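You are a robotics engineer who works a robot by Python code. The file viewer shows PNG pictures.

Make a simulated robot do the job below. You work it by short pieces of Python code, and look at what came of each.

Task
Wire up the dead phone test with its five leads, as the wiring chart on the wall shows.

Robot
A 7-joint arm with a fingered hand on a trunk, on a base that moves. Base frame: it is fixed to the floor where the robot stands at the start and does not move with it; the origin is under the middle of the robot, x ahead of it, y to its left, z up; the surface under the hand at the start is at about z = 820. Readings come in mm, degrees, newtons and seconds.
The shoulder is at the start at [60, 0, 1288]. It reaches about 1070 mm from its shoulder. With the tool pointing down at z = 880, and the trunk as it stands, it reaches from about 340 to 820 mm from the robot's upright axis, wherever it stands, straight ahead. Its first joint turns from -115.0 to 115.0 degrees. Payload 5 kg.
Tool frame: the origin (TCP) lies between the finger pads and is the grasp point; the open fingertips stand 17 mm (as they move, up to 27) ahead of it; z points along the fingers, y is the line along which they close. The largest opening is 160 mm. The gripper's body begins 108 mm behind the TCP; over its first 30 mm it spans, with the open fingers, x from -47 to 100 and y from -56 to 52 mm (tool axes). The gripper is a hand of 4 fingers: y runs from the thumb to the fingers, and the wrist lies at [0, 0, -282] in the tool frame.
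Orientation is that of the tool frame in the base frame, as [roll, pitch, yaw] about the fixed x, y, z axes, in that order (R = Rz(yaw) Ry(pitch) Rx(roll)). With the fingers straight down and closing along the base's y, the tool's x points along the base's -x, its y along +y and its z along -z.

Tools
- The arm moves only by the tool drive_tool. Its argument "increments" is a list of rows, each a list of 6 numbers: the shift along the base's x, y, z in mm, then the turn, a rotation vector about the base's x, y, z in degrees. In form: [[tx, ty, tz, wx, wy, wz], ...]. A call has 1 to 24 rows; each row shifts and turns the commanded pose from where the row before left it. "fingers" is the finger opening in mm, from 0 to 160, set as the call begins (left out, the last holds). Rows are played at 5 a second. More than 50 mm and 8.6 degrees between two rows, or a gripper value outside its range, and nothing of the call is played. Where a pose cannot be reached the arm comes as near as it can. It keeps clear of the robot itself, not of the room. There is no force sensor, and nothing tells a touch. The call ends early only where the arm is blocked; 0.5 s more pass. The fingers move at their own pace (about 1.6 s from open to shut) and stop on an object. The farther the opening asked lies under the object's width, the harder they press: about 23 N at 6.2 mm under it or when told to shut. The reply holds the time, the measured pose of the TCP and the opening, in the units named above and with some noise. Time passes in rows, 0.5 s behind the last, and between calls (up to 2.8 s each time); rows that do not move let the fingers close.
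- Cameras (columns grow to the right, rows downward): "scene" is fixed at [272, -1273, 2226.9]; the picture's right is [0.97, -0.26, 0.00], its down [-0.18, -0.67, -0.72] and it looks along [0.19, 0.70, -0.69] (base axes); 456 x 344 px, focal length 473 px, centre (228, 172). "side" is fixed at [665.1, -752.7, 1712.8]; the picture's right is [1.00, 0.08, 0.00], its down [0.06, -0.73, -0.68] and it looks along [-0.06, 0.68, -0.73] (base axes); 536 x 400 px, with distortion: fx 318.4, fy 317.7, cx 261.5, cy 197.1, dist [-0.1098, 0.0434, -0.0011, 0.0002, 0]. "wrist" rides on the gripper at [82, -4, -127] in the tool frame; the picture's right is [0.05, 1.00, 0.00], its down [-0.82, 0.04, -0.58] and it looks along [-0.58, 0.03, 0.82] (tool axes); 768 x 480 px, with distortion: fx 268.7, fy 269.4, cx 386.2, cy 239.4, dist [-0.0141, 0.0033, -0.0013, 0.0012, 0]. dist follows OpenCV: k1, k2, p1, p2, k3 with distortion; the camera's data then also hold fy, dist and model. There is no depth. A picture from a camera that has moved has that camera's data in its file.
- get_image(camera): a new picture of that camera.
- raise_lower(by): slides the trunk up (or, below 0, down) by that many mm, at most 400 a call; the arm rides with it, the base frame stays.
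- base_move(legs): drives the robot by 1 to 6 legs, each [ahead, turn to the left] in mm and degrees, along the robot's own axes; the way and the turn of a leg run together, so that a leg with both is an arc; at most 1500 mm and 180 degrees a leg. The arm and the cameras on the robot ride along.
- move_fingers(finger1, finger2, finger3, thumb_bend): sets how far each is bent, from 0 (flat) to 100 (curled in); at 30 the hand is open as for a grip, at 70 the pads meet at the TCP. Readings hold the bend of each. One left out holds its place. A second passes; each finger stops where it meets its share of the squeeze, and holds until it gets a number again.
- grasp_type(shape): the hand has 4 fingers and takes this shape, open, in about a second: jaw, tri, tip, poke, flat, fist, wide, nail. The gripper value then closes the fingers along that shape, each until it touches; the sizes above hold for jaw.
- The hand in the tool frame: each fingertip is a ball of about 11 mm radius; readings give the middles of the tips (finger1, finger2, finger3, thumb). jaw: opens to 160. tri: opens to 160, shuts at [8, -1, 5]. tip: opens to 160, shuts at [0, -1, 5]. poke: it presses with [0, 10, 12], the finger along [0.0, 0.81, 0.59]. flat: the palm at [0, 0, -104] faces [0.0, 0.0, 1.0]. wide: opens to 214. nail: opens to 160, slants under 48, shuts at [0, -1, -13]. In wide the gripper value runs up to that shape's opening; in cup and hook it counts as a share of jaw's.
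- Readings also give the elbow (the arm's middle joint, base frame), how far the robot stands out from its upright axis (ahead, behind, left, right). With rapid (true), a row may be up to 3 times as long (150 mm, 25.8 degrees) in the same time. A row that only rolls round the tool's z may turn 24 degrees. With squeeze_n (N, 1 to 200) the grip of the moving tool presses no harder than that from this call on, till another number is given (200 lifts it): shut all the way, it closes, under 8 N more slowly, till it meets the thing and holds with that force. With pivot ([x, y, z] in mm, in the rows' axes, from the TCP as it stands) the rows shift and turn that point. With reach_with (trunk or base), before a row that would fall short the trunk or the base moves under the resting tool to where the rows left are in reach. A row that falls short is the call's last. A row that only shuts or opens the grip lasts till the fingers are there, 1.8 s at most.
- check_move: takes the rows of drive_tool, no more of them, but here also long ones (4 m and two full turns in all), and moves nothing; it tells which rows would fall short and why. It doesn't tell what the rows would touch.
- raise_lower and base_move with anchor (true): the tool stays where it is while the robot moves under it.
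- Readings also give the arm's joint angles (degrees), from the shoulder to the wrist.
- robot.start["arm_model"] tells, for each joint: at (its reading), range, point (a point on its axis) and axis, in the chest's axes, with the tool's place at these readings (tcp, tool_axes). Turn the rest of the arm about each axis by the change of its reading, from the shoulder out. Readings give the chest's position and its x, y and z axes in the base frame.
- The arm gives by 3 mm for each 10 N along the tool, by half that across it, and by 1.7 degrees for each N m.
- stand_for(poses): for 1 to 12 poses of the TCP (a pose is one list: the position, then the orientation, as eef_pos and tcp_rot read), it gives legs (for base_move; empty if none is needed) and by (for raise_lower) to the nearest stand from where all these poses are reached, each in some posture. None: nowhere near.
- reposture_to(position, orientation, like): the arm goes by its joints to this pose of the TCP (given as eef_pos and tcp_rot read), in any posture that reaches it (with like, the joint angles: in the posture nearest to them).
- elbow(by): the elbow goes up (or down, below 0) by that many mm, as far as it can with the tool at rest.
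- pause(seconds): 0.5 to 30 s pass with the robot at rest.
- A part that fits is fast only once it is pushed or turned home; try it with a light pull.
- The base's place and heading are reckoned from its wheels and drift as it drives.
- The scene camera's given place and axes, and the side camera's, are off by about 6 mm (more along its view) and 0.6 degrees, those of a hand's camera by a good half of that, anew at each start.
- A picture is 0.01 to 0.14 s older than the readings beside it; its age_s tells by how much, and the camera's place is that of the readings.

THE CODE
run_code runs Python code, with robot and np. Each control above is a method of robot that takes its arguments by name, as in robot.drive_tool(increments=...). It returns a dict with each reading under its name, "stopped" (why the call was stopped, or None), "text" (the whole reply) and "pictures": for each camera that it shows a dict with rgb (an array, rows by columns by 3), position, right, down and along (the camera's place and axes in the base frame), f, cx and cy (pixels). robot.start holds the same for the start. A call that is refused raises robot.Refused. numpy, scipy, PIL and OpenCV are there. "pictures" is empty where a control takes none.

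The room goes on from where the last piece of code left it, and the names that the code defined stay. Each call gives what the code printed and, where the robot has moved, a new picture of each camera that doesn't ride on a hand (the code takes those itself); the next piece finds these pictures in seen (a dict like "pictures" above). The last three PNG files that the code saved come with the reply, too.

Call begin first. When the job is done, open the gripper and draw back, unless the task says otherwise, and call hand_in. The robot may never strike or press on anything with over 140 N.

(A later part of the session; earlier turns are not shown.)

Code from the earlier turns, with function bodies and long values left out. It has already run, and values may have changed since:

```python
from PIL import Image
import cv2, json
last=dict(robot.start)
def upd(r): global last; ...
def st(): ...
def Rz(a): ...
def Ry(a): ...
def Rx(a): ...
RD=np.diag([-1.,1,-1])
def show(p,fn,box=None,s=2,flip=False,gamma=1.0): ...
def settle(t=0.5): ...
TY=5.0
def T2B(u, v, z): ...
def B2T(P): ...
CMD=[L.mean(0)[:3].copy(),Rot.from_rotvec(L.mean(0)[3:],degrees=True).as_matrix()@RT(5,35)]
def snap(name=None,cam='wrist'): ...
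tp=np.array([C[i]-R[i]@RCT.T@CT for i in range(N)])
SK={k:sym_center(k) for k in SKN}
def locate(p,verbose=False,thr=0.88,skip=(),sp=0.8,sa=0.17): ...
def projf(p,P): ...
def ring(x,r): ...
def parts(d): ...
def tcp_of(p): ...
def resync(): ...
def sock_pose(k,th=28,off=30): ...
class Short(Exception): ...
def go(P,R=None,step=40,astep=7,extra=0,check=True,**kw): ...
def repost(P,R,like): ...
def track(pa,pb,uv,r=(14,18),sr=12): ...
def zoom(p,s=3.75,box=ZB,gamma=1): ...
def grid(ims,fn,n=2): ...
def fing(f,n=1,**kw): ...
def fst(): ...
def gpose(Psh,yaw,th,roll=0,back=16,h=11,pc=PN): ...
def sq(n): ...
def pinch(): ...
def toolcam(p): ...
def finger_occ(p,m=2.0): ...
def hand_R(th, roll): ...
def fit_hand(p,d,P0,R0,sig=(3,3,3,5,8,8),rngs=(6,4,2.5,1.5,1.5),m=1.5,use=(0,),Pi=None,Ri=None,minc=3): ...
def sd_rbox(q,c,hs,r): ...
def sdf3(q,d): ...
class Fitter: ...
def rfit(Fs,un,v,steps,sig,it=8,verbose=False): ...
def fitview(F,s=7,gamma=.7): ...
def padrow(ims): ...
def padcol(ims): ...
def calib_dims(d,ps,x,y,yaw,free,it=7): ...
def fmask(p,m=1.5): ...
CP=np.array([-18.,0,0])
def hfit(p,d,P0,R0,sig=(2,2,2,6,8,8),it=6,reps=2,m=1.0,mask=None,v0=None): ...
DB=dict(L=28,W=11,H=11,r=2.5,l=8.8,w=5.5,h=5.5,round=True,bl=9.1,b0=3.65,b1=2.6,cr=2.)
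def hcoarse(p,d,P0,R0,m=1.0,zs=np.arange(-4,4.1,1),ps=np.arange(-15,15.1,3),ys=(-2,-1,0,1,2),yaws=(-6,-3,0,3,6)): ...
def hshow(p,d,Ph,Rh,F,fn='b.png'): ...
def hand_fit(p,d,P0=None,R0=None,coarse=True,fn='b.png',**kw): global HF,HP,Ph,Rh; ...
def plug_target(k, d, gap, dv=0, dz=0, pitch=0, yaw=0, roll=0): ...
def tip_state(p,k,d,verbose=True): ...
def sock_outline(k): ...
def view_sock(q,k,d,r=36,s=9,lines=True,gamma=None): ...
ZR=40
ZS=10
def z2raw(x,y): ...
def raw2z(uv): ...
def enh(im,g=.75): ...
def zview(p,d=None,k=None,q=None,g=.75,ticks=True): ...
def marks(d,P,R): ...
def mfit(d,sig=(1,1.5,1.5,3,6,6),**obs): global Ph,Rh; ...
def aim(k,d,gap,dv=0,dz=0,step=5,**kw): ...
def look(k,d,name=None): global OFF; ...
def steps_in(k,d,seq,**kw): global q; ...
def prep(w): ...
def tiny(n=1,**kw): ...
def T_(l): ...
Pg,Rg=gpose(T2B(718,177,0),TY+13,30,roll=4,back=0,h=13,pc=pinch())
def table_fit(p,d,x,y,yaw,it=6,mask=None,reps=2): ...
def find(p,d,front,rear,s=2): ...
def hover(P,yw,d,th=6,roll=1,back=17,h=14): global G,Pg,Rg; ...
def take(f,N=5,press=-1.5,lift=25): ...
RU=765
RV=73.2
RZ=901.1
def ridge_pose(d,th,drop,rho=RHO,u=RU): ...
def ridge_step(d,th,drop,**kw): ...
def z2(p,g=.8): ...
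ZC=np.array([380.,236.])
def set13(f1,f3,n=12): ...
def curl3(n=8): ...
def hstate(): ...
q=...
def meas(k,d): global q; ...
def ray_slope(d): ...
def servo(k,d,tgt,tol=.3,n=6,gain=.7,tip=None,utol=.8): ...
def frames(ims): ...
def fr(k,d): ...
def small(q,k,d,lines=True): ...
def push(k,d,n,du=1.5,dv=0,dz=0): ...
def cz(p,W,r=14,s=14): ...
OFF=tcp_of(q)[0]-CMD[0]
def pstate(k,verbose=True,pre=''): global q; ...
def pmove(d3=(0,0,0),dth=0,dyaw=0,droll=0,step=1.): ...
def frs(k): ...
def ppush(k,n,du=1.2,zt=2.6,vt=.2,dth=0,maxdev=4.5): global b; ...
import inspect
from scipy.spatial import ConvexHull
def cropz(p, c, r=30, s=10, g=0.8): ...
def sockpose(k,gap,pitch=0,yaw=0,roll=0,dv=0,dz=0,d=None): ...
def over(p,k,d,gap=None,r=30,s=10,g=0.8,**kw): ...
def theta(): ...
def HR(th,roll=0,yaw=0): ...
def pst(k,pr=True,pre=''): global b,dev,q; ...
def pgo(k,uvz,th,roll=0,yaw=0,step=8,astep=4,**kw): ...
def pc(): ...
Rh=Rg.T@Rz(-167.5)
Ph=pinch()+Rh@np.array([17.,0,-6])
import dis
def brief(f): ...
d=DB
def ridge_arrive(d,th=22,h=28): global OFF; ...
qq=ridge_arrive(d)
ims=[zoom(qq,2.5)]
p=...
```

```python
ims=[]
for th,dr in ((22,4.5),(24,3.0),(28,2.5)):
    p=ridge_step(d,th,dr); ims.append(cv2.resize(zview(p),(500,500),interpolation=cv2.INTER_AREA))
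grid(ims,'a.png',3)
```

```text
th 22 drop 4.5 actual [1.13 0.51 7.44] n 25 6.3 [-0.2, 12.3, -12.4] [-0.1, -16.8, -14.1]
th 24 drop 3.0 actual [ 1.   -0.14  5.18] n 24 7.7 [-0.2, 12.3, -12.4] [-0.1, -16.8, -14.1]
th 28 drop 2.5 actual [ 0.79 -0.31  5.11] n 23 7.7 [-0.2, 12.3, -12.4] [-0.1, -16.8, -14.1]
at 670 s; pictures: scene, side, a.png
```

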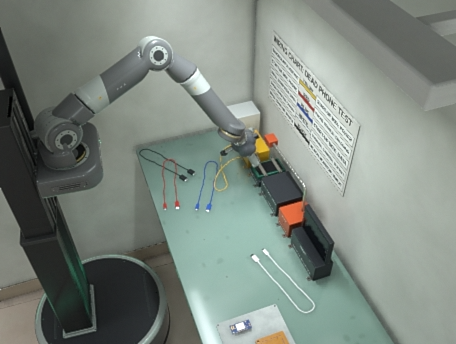

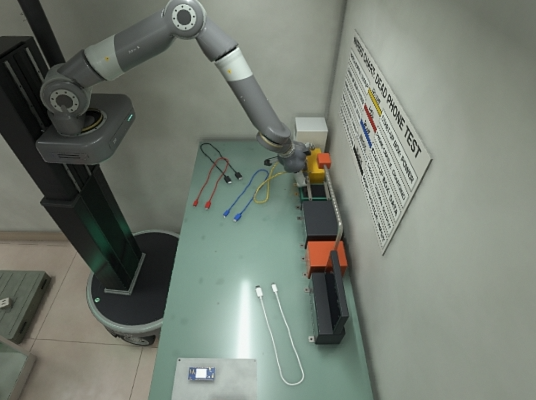

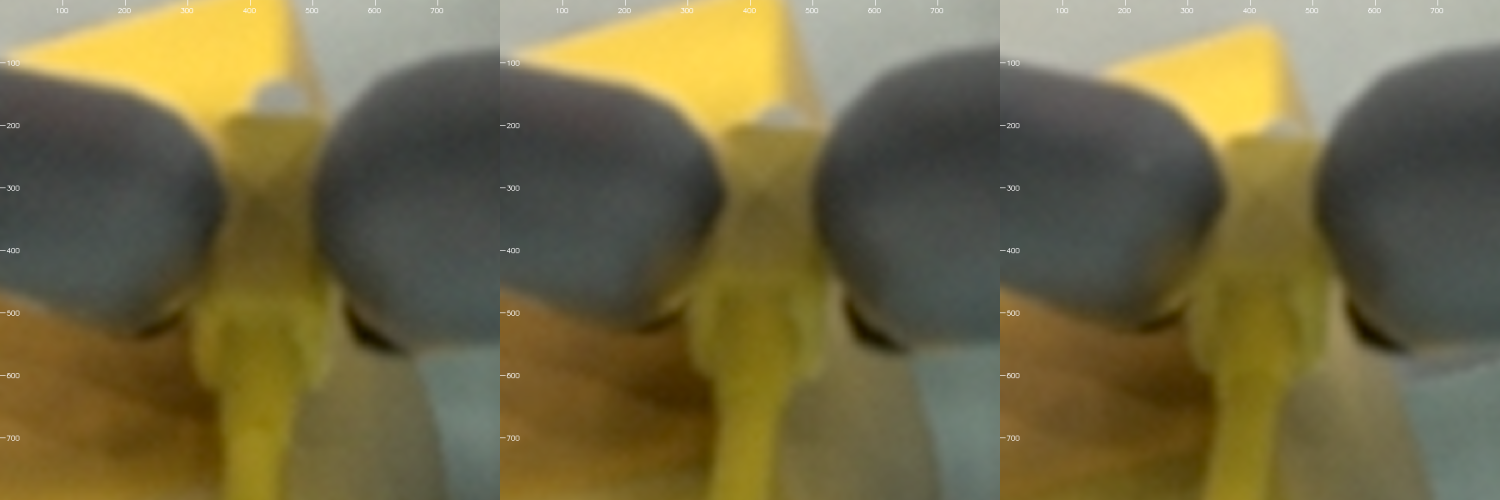

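```python
def zs(p,n=500): return cv2.resize(zview(p),(n,n),interpolation=cv2.INTER_AREA)
ims=[]
for th,dr in ((28,1.0),(28,0.3)):
    p=ridge_step(d,th,dr); ims.append(zs(p))
fing(0,squeeze_n=9); settle(); fst()
p=ridge_step(d,28,2.5); ims.append(zs(p))
grid(ims,'a.png',3)
```

```text
go err [ 1.63 -2.07  4.02] [-0.01 -0.12 -0.09]
th 28 drop 1.0 actual [ 1.04 -0.13  4.44] n 23 8.4 [0.3, 12.3, -13.0] [-0.1, -16.8, -14.1]
go err [ 1.2  -2.19  4.62] [-0.02 -0.22 -0.09]
th 28 drop 0.3 actual [ 0.89 -0.16  4.31] n 23 8.1 [0.3, 12.3, -13.0] [-0.1, -16.8, -14.1]
  z [762.7, 141.8, 899.6] w 7.2 [27.0, 74.0, 26.0, 59.0] [[30.0, 95.3, 5.1], [0.0, 13.0, -11.7], [-29.6, 95.8, 5.0], [0.0, -16.0, -14.9]]
th 28 drop 2.5 actual [0.33 0.05 4.97] n 23 7.1 [-0.1, 12.4, -12.4] [0.6, -17.4, -15.0]
at 673 s; pictures: scene, side, a.png
```

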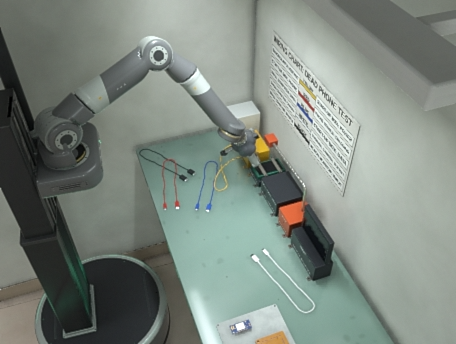

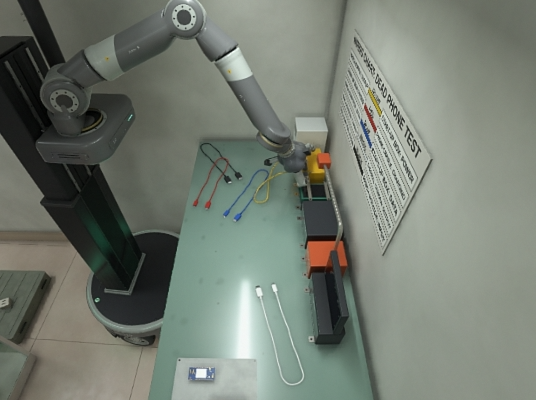

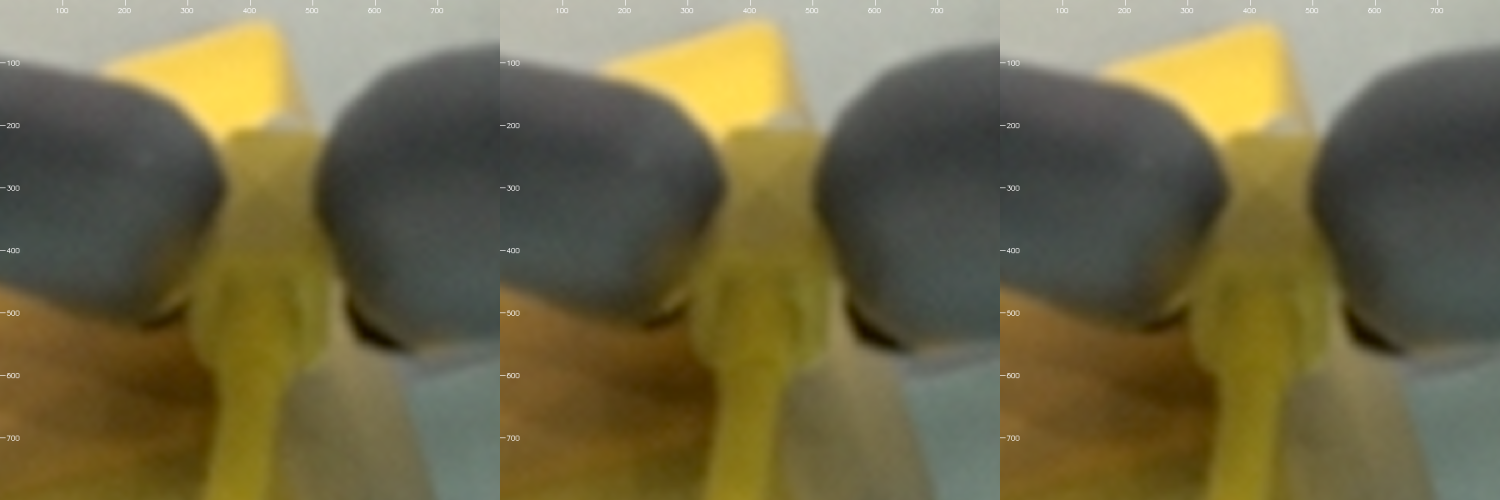

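```python
for i in range(4):
    upd(robot.move_fingers(finger1=0)); 
    if last['bend'][0]<=8: break
fst()
ims=[]
for th in (34,40,47):
    p=ridge_step(d,th,3.0); ims.append(zs(p))
grid(ims,'a.png',3); show(p,'w.png',None,1.5,True)
```

```text
z [762.4, 141.7, 900.0] w 122.1 [7.0, 74.0, 27.0, 59.0] [[30.4, 117.0, -8.4], [-0.1, 12.4, -12.4], [-29.4, 95.0, 5.0], [0.6, -17.4, -15.0]]
th 34 drop 3.0 actual [ 0.53 -0.18  5.26] n 22 120.9 [-0.1, 12.4, -12.4] [-0.2, -16.1, -15.2]
th 40 drop 3.0 actual [1.35 0.39 4.81] n 17 120.9 [-0.1, 12.4, -12.4] [-0.5, -17.2, -14.1]
th 47 drop 3.0 actual [1.41 1.01 4.86] n 14 121.0 [-0.1, 12.4, -12.4] [-0.5, -17.2, -14.1]
at 680 s; pictures: scene, side, a.png, w.png
```

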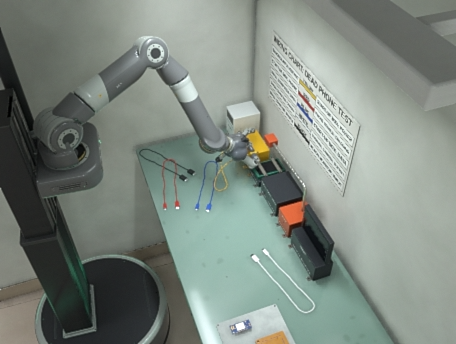

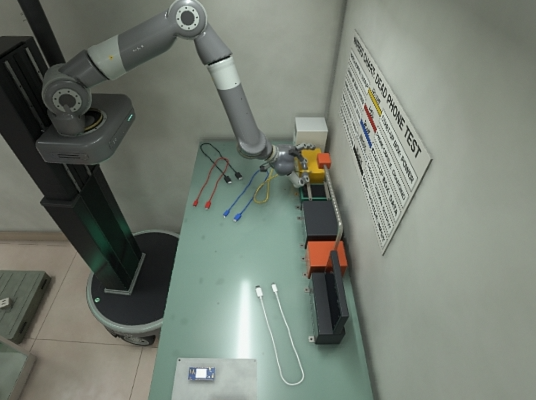

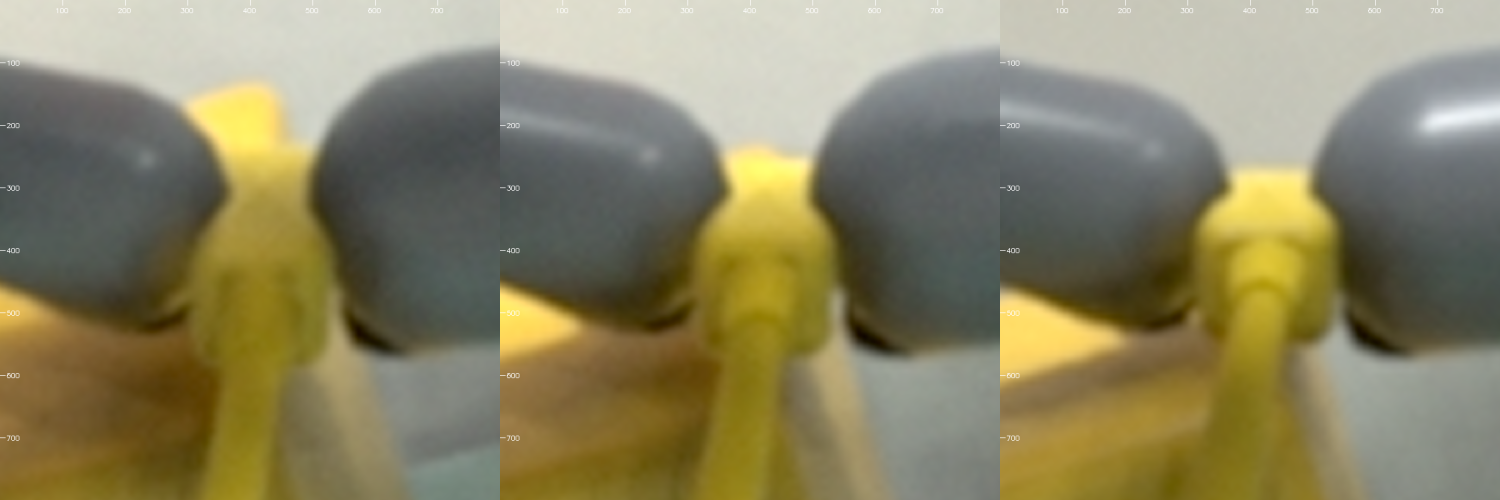

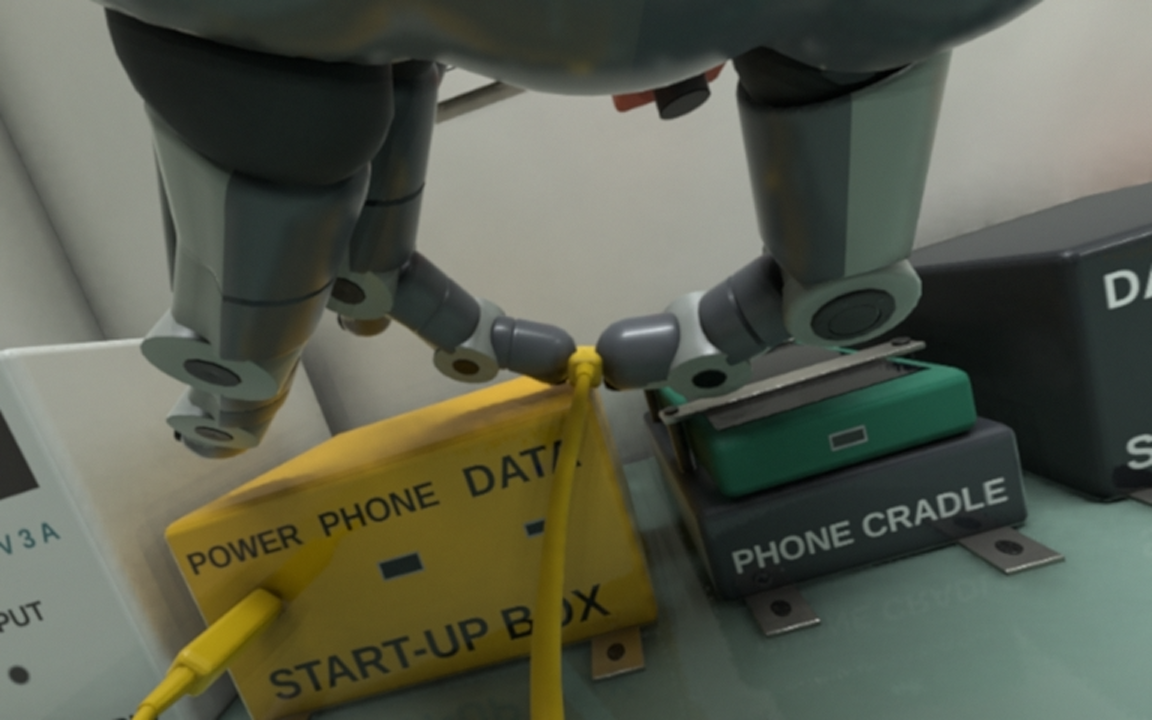

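```python
curl3()
ims=[]
for th in (40,34,28):
    p=ridge_step(d,th,3.0); ims.append(zs(p))
p=ridge_step(d,28,14); ims.append(zs(p))
grid(ims,'a.png',4)
```

```text
curl3 8  z [765.4, 141.6, 902.7] w 126.9 [2.0, 73.0, 85.0, 56.0] [[29.9, 123.0, -13.1], [-0.8, 12.7, -10.1], [-30.4, -21.4, -17.5], [-0.3, -16.4, -15.2]]
th 40 drop 3.0 actual [1.01 0.61 5.08] n 17 126.9 [-0.8, 12.7, -10.1] [-0.3, -16.4, -15.2]
th 34 drop 3.0 actual [0.97 1.02 4.64] n 22 126.9 [-0.8, 12.7, -10.1] [-0.3, -16.4, -15.2]
th 28 drop 3.0 actual [0.15 0.89 4.48] n 23 127.2 [0.4, 12.8, -11.7] [-0.3, -15.7, -14.1]
th 28 drop 14 actual [ 1.7   0.3  15.11] n 25 127.2 [0.1, 13.1, -11.2] [-0.3, -15.7, -14.1]
at 695 s; pictures: scene, side, a.png
```

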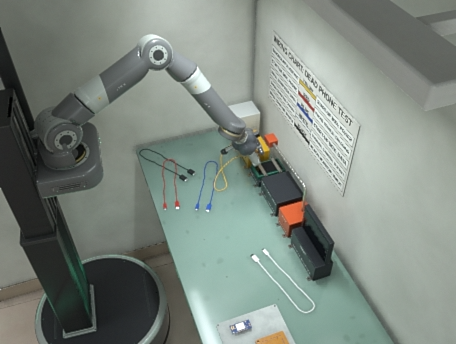

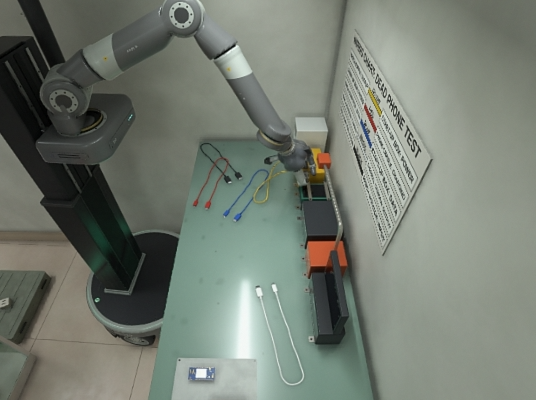

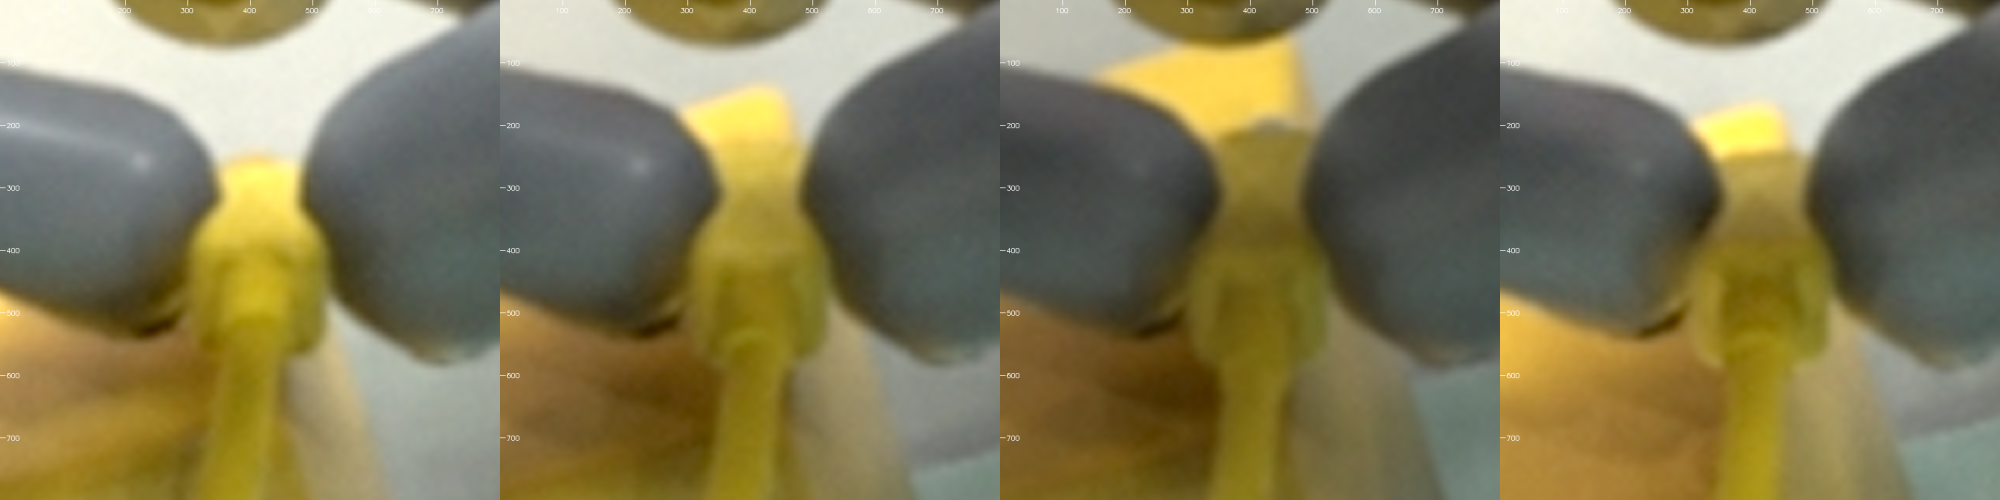

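```python
curl3(10)
p=snap(); show(p,'w.png',(234,120,534,320),4,True); Image.fromarray(zview(p)).save('z.png')
```

```text
curl3 7  z [763.7, 138.8, 908.8] w 128.6 [2.0, 74.0, 98.0, 61.0] [[29.9, 123.0, -13.1], [0.2, 12.1, -13.2], [-29.6, -25.9, -48.3], [-0.1, -17.0, -12.6]]
at 702 s; pictures: scene, side, w.png, z.png
```

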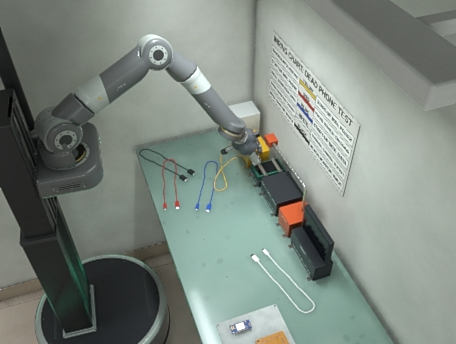

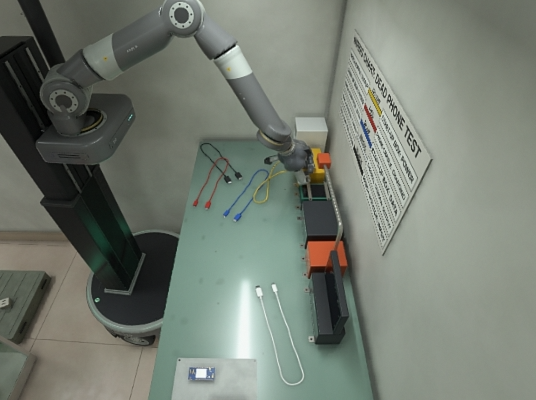

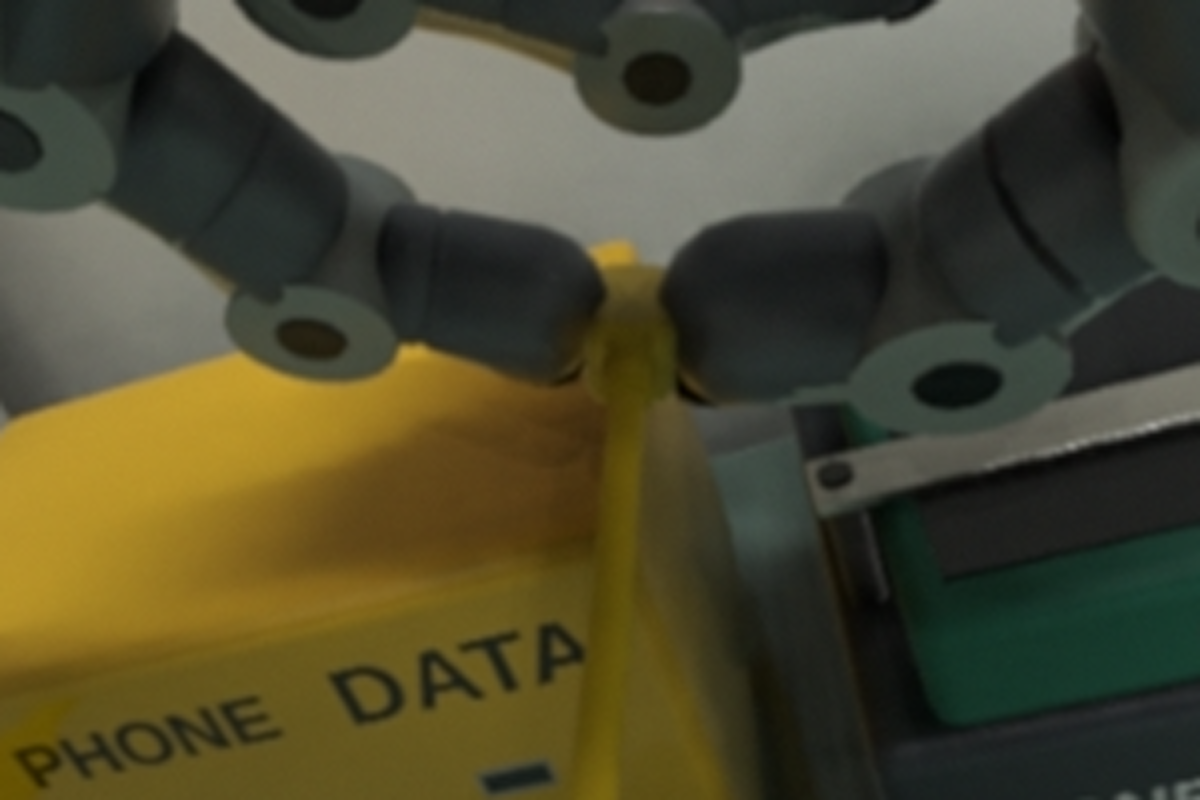

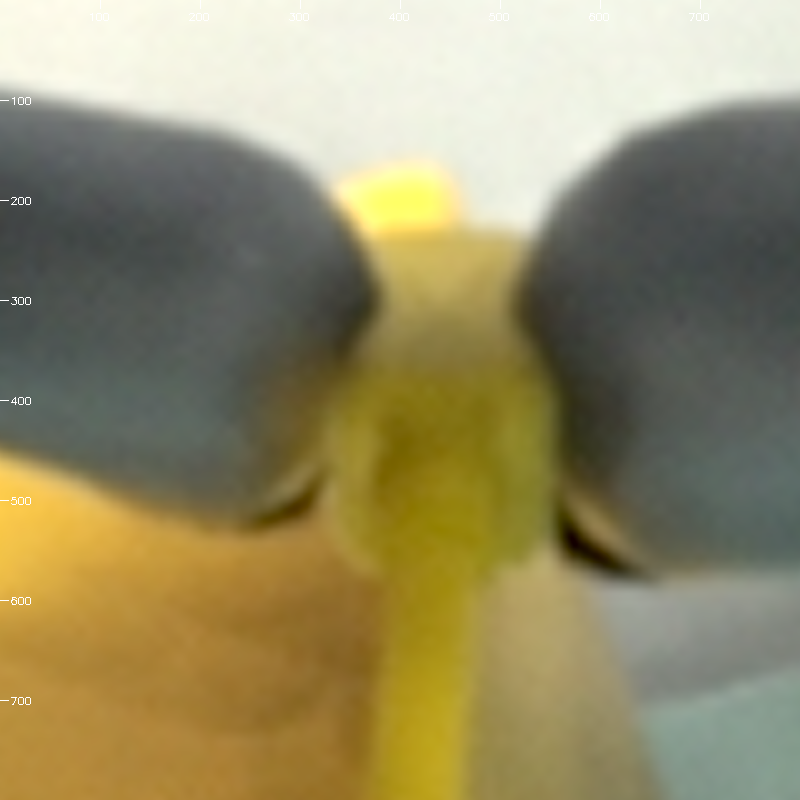

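```python
curl3(2)
ims=[]
for th,dr in ((28,7),(28,3),(23,2.5),(23,12)):
    p=ridge_step(d,th,dr); ims.append(zs(p))
grid(ims,'a.png',4)
```

```text
curl3 1  z [763.7, 138.8, 908.8] w 128.6 [2.0, 74.0, 100.0, 61.0] [[29.9, 123.0, -13.1], [0.9, 12.4, -11.9], [-29.2, -25.5, -52.0], [-0.1, -17.0, -12.6]]
th 28 drop 7 actual [1.53 0.35 8.6 ] n 23 128.3 [0.1, 11.4, -12.0] [-0.1, -17.0, -12.6]
th 28 drop 3 actual [1.01 0.4  3.52] n 23 128.1 [0.0, 11.9, -11.8] [-0.1, -17.0, -12.6]
th 23 drop 2.5 actual [0.01 0.66 4.12] n 26 128.8 [0.0, 11.9, -12.9] [-0.1, -17.0, -12.6]
th 23 drop 12 actual [ 0.38  0.17 11.  ] n 27 128.5 [0.2, 12.1, -11.7] [-0.1, -17.0, -12.6]
at 710 s; pictures: scene, side, a.png
```

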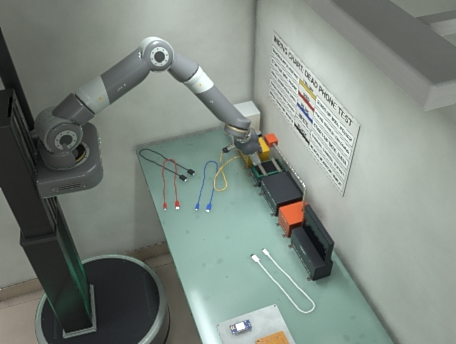

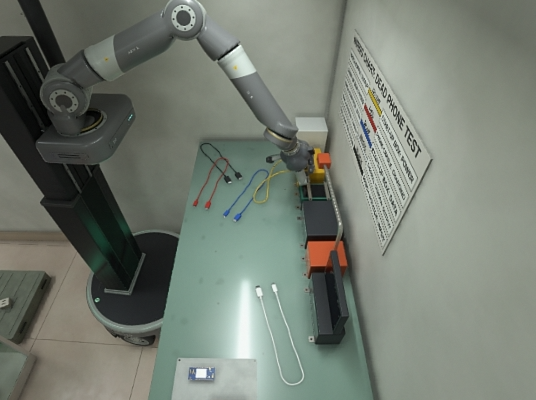

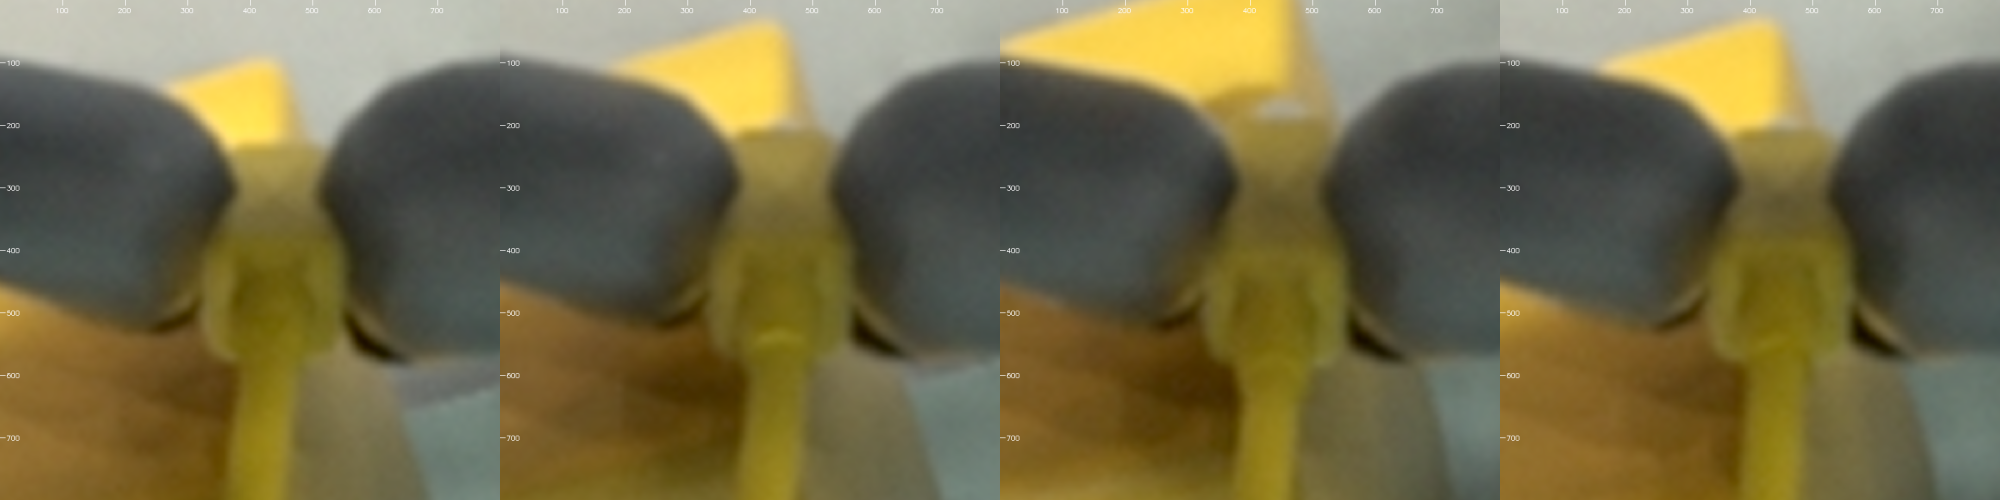

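```python
P,R=ridge_pose(d,23,30); go(P,R,step=8)
PCH=pinch()
def goT(uvz,th,roll=0,yaw=0,step=15,astep=4):
    R=HR(th,roll,yaw); go(T2B(*uvz)-R@PCH,R,step=step,astep=astep)
goT((690,110,935),30); st()
for i in range(14):
    upd(robot.move_fingers(finger1=55))
    if last['bend'][0]>=53: break
print(i); fst()
goT((680,200,935),32); goT((690,288,915),33); settle(); st()
p=snap(); show(p,'w.png',None,1.5,True); Image.fromarray(zview(p)).save('z.png')
```

```text
t 712.5 pos [684.5, 172.8, 925.2] rot [179.9, 30.2, -175.0] w 128.6 J [-44.8, 54.8, -32.3, 107.9, -57.4, -17.1, 5.0] elb [314.1, 217.9, 1484.7] chest [-0.4, 0.1, 1288.5]
13
  z [684.5, 173.0, 924.9] w 69.3 [45.0, 73.0, 100.0, 57.0] [[30.3, 58.4, 11.8], [0.5, 12.9, -11.0], [-29.2, -25.5, -52.0], [0.4, -15.8, -14.2]]
t 730.3 pos [670.1, 348.7, 903.8] rot [179.9, 32.7, -175.3] w 69.3 J [-51.8, 59.0, -20.5, 94.8, -56.2, 4.1, 3.7] elb [289.2, 267.1, 1454.6] chest [-0.4, -0.1, 1288.5]
at 730 s; pictures: scene, side, w.png, z.png
```

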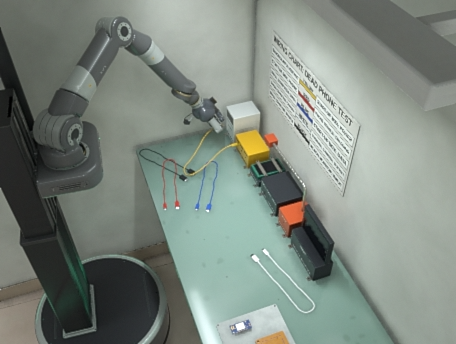

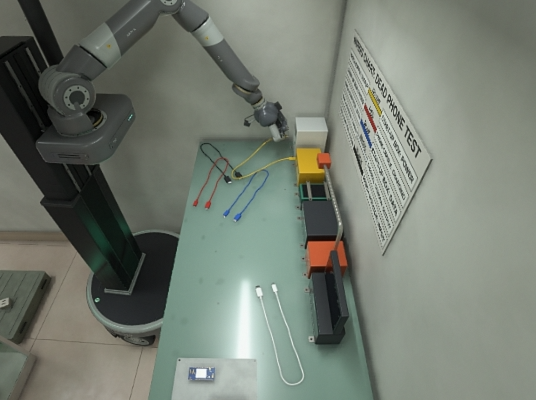

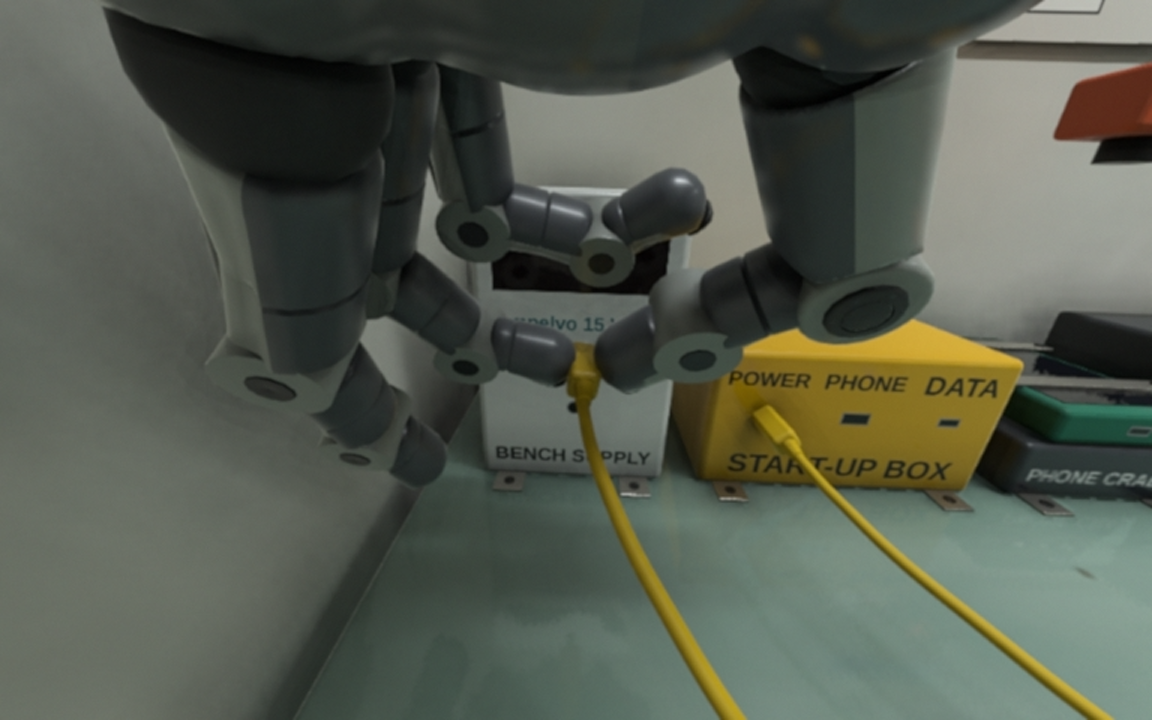

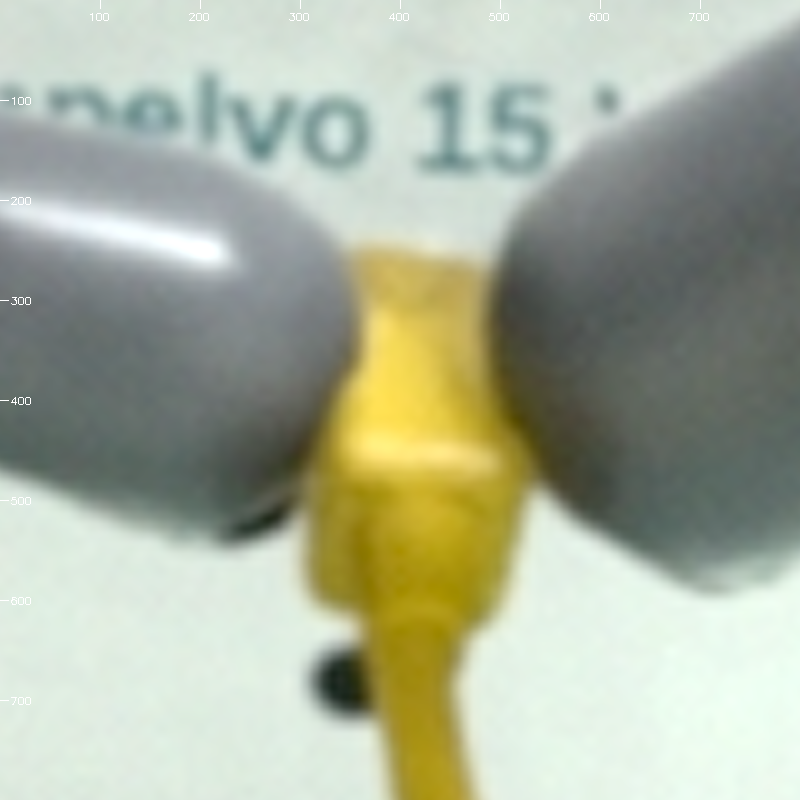

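```python
PCH=pinch()
goT((700,291,880),33); settle()
Rh=hand_R(28,0); print(Rh.round(2)); Rh=Rh@Rx(7); Ph=pinch()+Rh@np.array([17,0,-5.5])
p=snap()
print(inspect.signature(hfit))
hand_fit(p,d,Ph,Rh); hstate()
Image.fromarray(np.hstack([zview(p),zview(p,d)])).save('z.png'); fst()
```

```text
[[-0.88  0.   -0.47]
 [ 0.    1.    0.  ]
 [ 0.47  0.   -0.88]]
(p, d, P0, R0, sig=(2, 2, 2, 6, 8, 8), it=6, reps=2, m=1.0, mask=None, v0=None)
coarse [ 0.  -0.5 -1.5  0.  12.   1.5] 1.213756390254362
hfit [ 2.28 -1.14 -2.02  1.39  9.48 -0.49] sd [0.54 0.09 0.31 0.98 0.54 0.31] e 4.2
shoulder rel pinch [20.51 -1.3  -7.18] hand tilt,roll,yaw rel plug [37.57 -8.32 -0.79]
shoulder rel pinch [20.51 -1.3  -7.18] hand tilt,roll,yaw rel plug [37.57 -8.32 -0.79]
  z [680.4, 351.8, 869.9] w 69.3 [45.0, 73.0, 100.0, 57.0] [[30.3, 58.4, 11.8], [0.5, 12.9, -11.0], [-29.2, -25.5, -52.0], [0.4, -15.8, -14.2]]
at 732 s; pictures: scene, side, b.png, z.png
```

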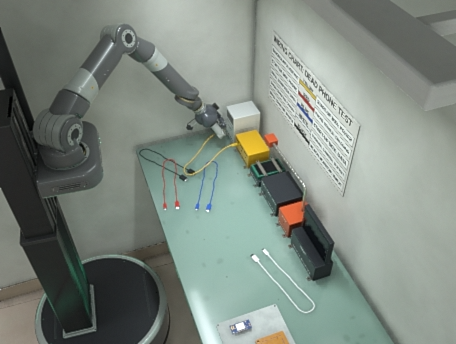

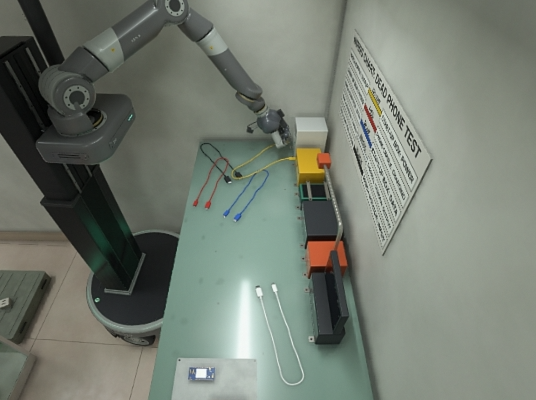

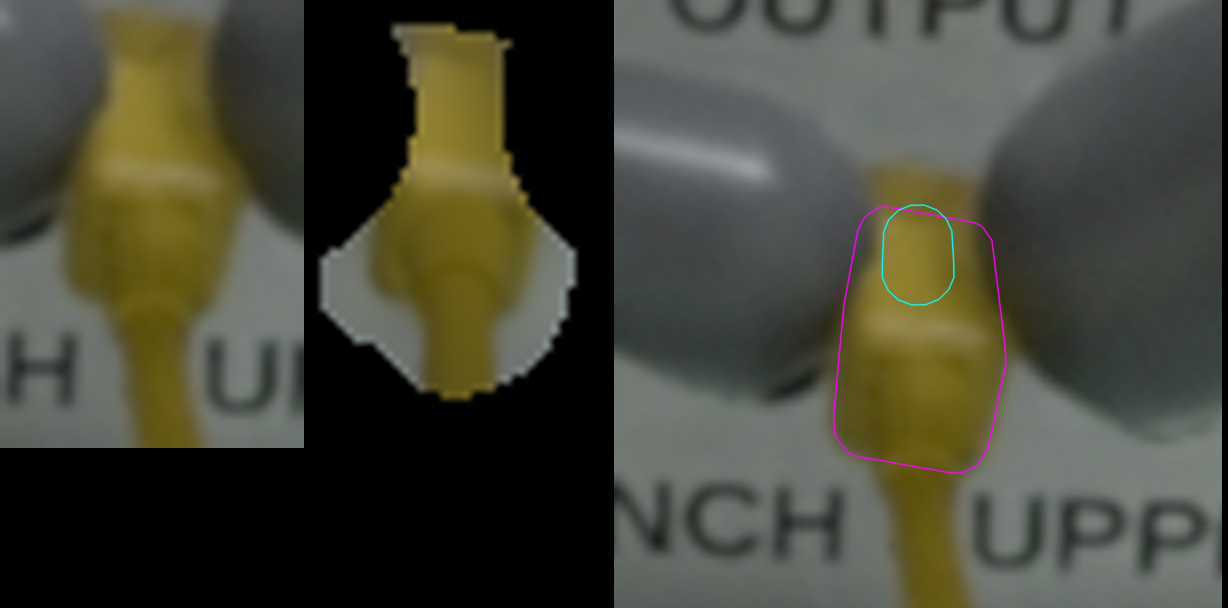

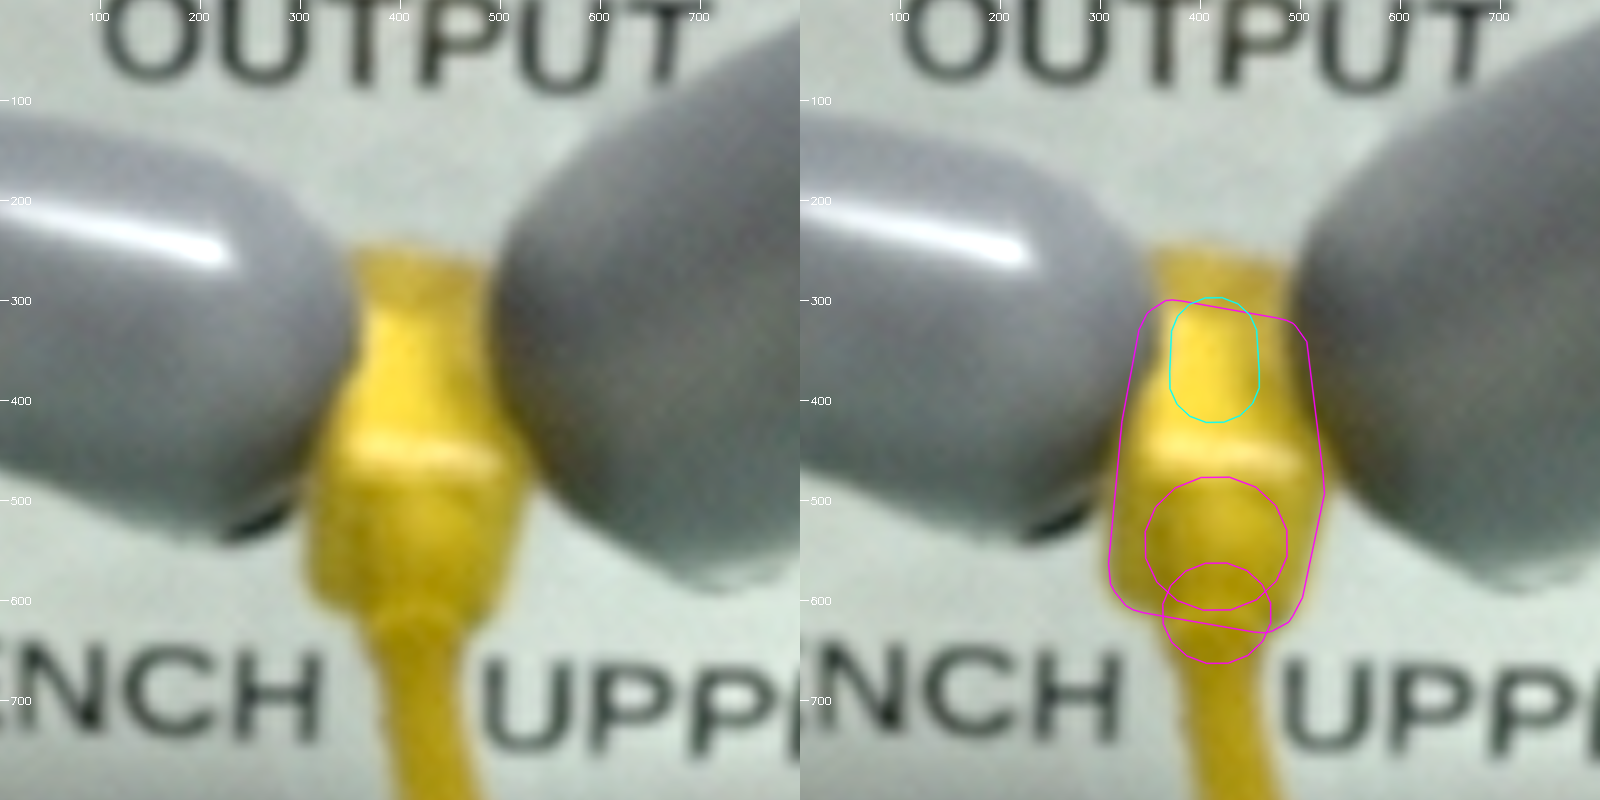

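```python
from scipy.optimize import least_squares
from scipy.spatial.transform import Rotation as Rot
def zpx(p,Pt):   # tool-frame points -> zview pixels
    tc=toolcam(p) if toolcam.__code__.co_argcount else toolcam()
    uv=projf(tc,Pt); return (ZC+ZR-uv)*ZS
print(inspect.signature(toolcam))
a=parts(d)[0]@Rh.T+Ph; uv=zpx(p,a); print(uv.min(0),uv.max(0))
def sdist(uv,pts):
    h=ConvexHull(uv); e=h.equations
    return (np.asarray(pts,float)@e[:,:2].T+e[:,2]).max(1)
def sfit(p,d,body=(),tip=(),bend=(),back=17,sb=1.0,sig=4.,th=None):
    global Ph,Rh
    B,Tp,_=parts(d); R0=Rh.copy(); P0=Ph.copy(); pc_=pinch()
    be=ring(-d['L']-d['bl'],d['b1'])
    def pose(x): return P0+R0@x[:3], R0@Rot.from_rotvec(np.radians(x[3:])).as_matrix()
    def fun(x):
        P,R=pose(x); r=[]
        for pts,M in ((body,B),(tip,Tp),(bend,be)):
            if len(pts): r+=list(sdist(zpx(p,M@R.T+P),pts)/sig)
        rel=R.T@(P-pc_)
        r+=[(rel[0]-back)/sb]+list(x[1:3]/4)+list(x[3:]/np.array([8,12,6]))
        return np.array(r)
    s=least_squares(fun,np.zeros(6)); Ph,Rh=pose(s.x)
    sd=np.sqrt(np.diag(np.linalg.inv(s.jac.T@s.jac)))
    print('res',(s.fun[:-6]*sig).round(0),'sd',sd.round(2)); hstate()
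sfit(p,d,body=[(370,247),(460,261),(305,540),(308,490),(345,612),(475,632),(524,500),(505,590)],bend=[(415,610)],back=17.5)
Image.fromarray(np.hstack([zview(p),zview(p,d)])).save('z.png')
```

```text
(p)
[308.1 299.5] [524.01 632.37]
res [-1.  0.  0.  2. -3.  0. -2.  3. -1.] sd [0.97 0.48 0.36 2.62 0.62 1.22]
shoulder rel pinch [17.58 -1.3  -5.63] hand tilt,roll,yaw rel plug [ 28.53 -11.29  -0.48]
at 732 s; pictures: z.png
```

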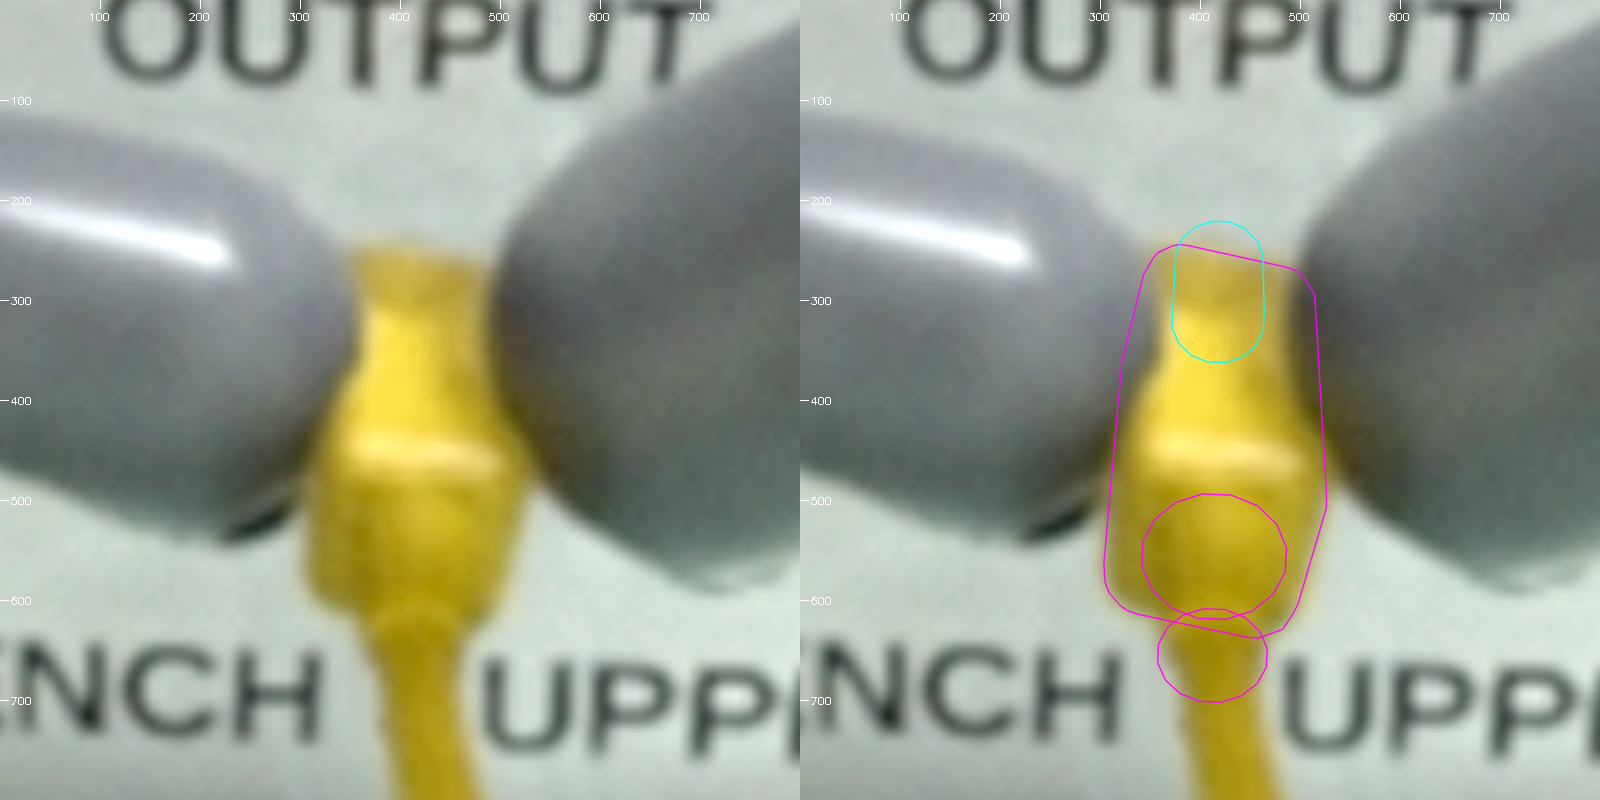

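```python
def hand_for(pitch=6,roll=None,hroll=0,yaw=0):
    # hand orientation that gives the plug this pitch (nose up) and yaw; roll=None keeps the hand's own roll at hroll
    if roll is not None: return Rz(TY+yaw)@Ry(-pitch)@Rx(roll)@Rh.T
    def f(x):
        a=Rz(-TY)@HR(x[0],hroll,x[1])@Rh[:,0]
        return [np.degrees(np.arcsin(a[2]))-pitch,np.degrees(np.arctan2(a[1],a[0]))-yaw]
    x=least_squares(f,[30,0]).x; return HR(x[0],hroll,x[1])
def tipT(d): return Ph+Rh[:,0]*d['l']
def tst(k,d,pr=True,pre=''):
    global q,tp,dev
    q=locate(snap()); P,R=tcp_of(q)
    tp=np.array(B2T(P+R@tipT(d)))-SK[k]
    dev=tp-(np.array(B2T(CMD[0]+CMD[1]@tipT(d)))-SK[k])
    dip=np.array(B2T(P+R@np.array([-30,-4.6,-38.6])))-SK[k]
    top={'sup':104,'cra':13}.get(k,34.5)
    cl=np.hypot(max(-dip[0],0),max(dip[2]-top,0))-12
    e=Rot.from_matrix(Rz(-TY)@R@Rh).as_euler('xyz',degrees=True)
    if pr: print(pre,'tip',tp.round(2),'dev',dev.round(2),'rpy',e.round(1),'f3 %.1f'%cl,'n',q['nloc'],last['fingertips'][1],last['fingertips'][3])
    return tp
def tgo(k,d,uvz,R,off=(0,0,0),step=5):
    go(T2B(*(SK[k]+np.array(uvz,float)-np.array(off)))-R@tipT(d),R,step=step,astep=3); settle()
def tmove(d3,step=1.5):
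    go(CMD[0]+T2B(*d3),CMD[1],step=step); settle()
def tservo(k,d,tgt,tol=0.25,n=6,gain=0.75):
    tgt=np.array(tgt,float)
    for i in range(n):
        tst(k,d,pr=False); e=tgt-tp
        if np.hypot(e[1],e[2])<tol and abs(e[0])<0.7: break
        tmove(np.clip(e*gain,-3,3))
    tst(k,d,pre='servo %d'%i)
def zov(k,d,n=None):
    im=np.hstack([zview(q),zview(q,d,k,q)])
    return im
k='sup'
RI=hand_for(7); print(Rot.from_matrix(Rz(-TY)@RI@RD.T).as_euler('xyz',degrees=True))
tgo(k,d,[-12,0,0],RI); tst(k,d)
tgo(k,d,[-5,0,0],RI,off=dev); tservo(k,d,[-5,0,0])
Image.fromarray(zov(k,d)).save('z.png'); show(q,'w.png',None,1.2,True)
```

```text
[ -0.   -35.44  -0.48]
 tip [-10.81   0.84   1.77] dev [1.19 0.84 1.77] rpy [11.4 -6.8  0. ] f3 16.7 n 11 [0.5, 12.9, -11.0] [0.4, -15.8, -14.2]
go err [-1.02  0.05  4.19] [0.56 0.18 0.28]
servo 5 tip [-4.73 -0.    0.21] dev [1.09 0.49 4.6 ] rpy [12.1 -6.7  0. ] f3 10.5 n 11 [-0.2, 13.0, -10.1] [0.4, -15.8, -14.2]
at 742 s; pictures: scene, side, z.png, w.png
```

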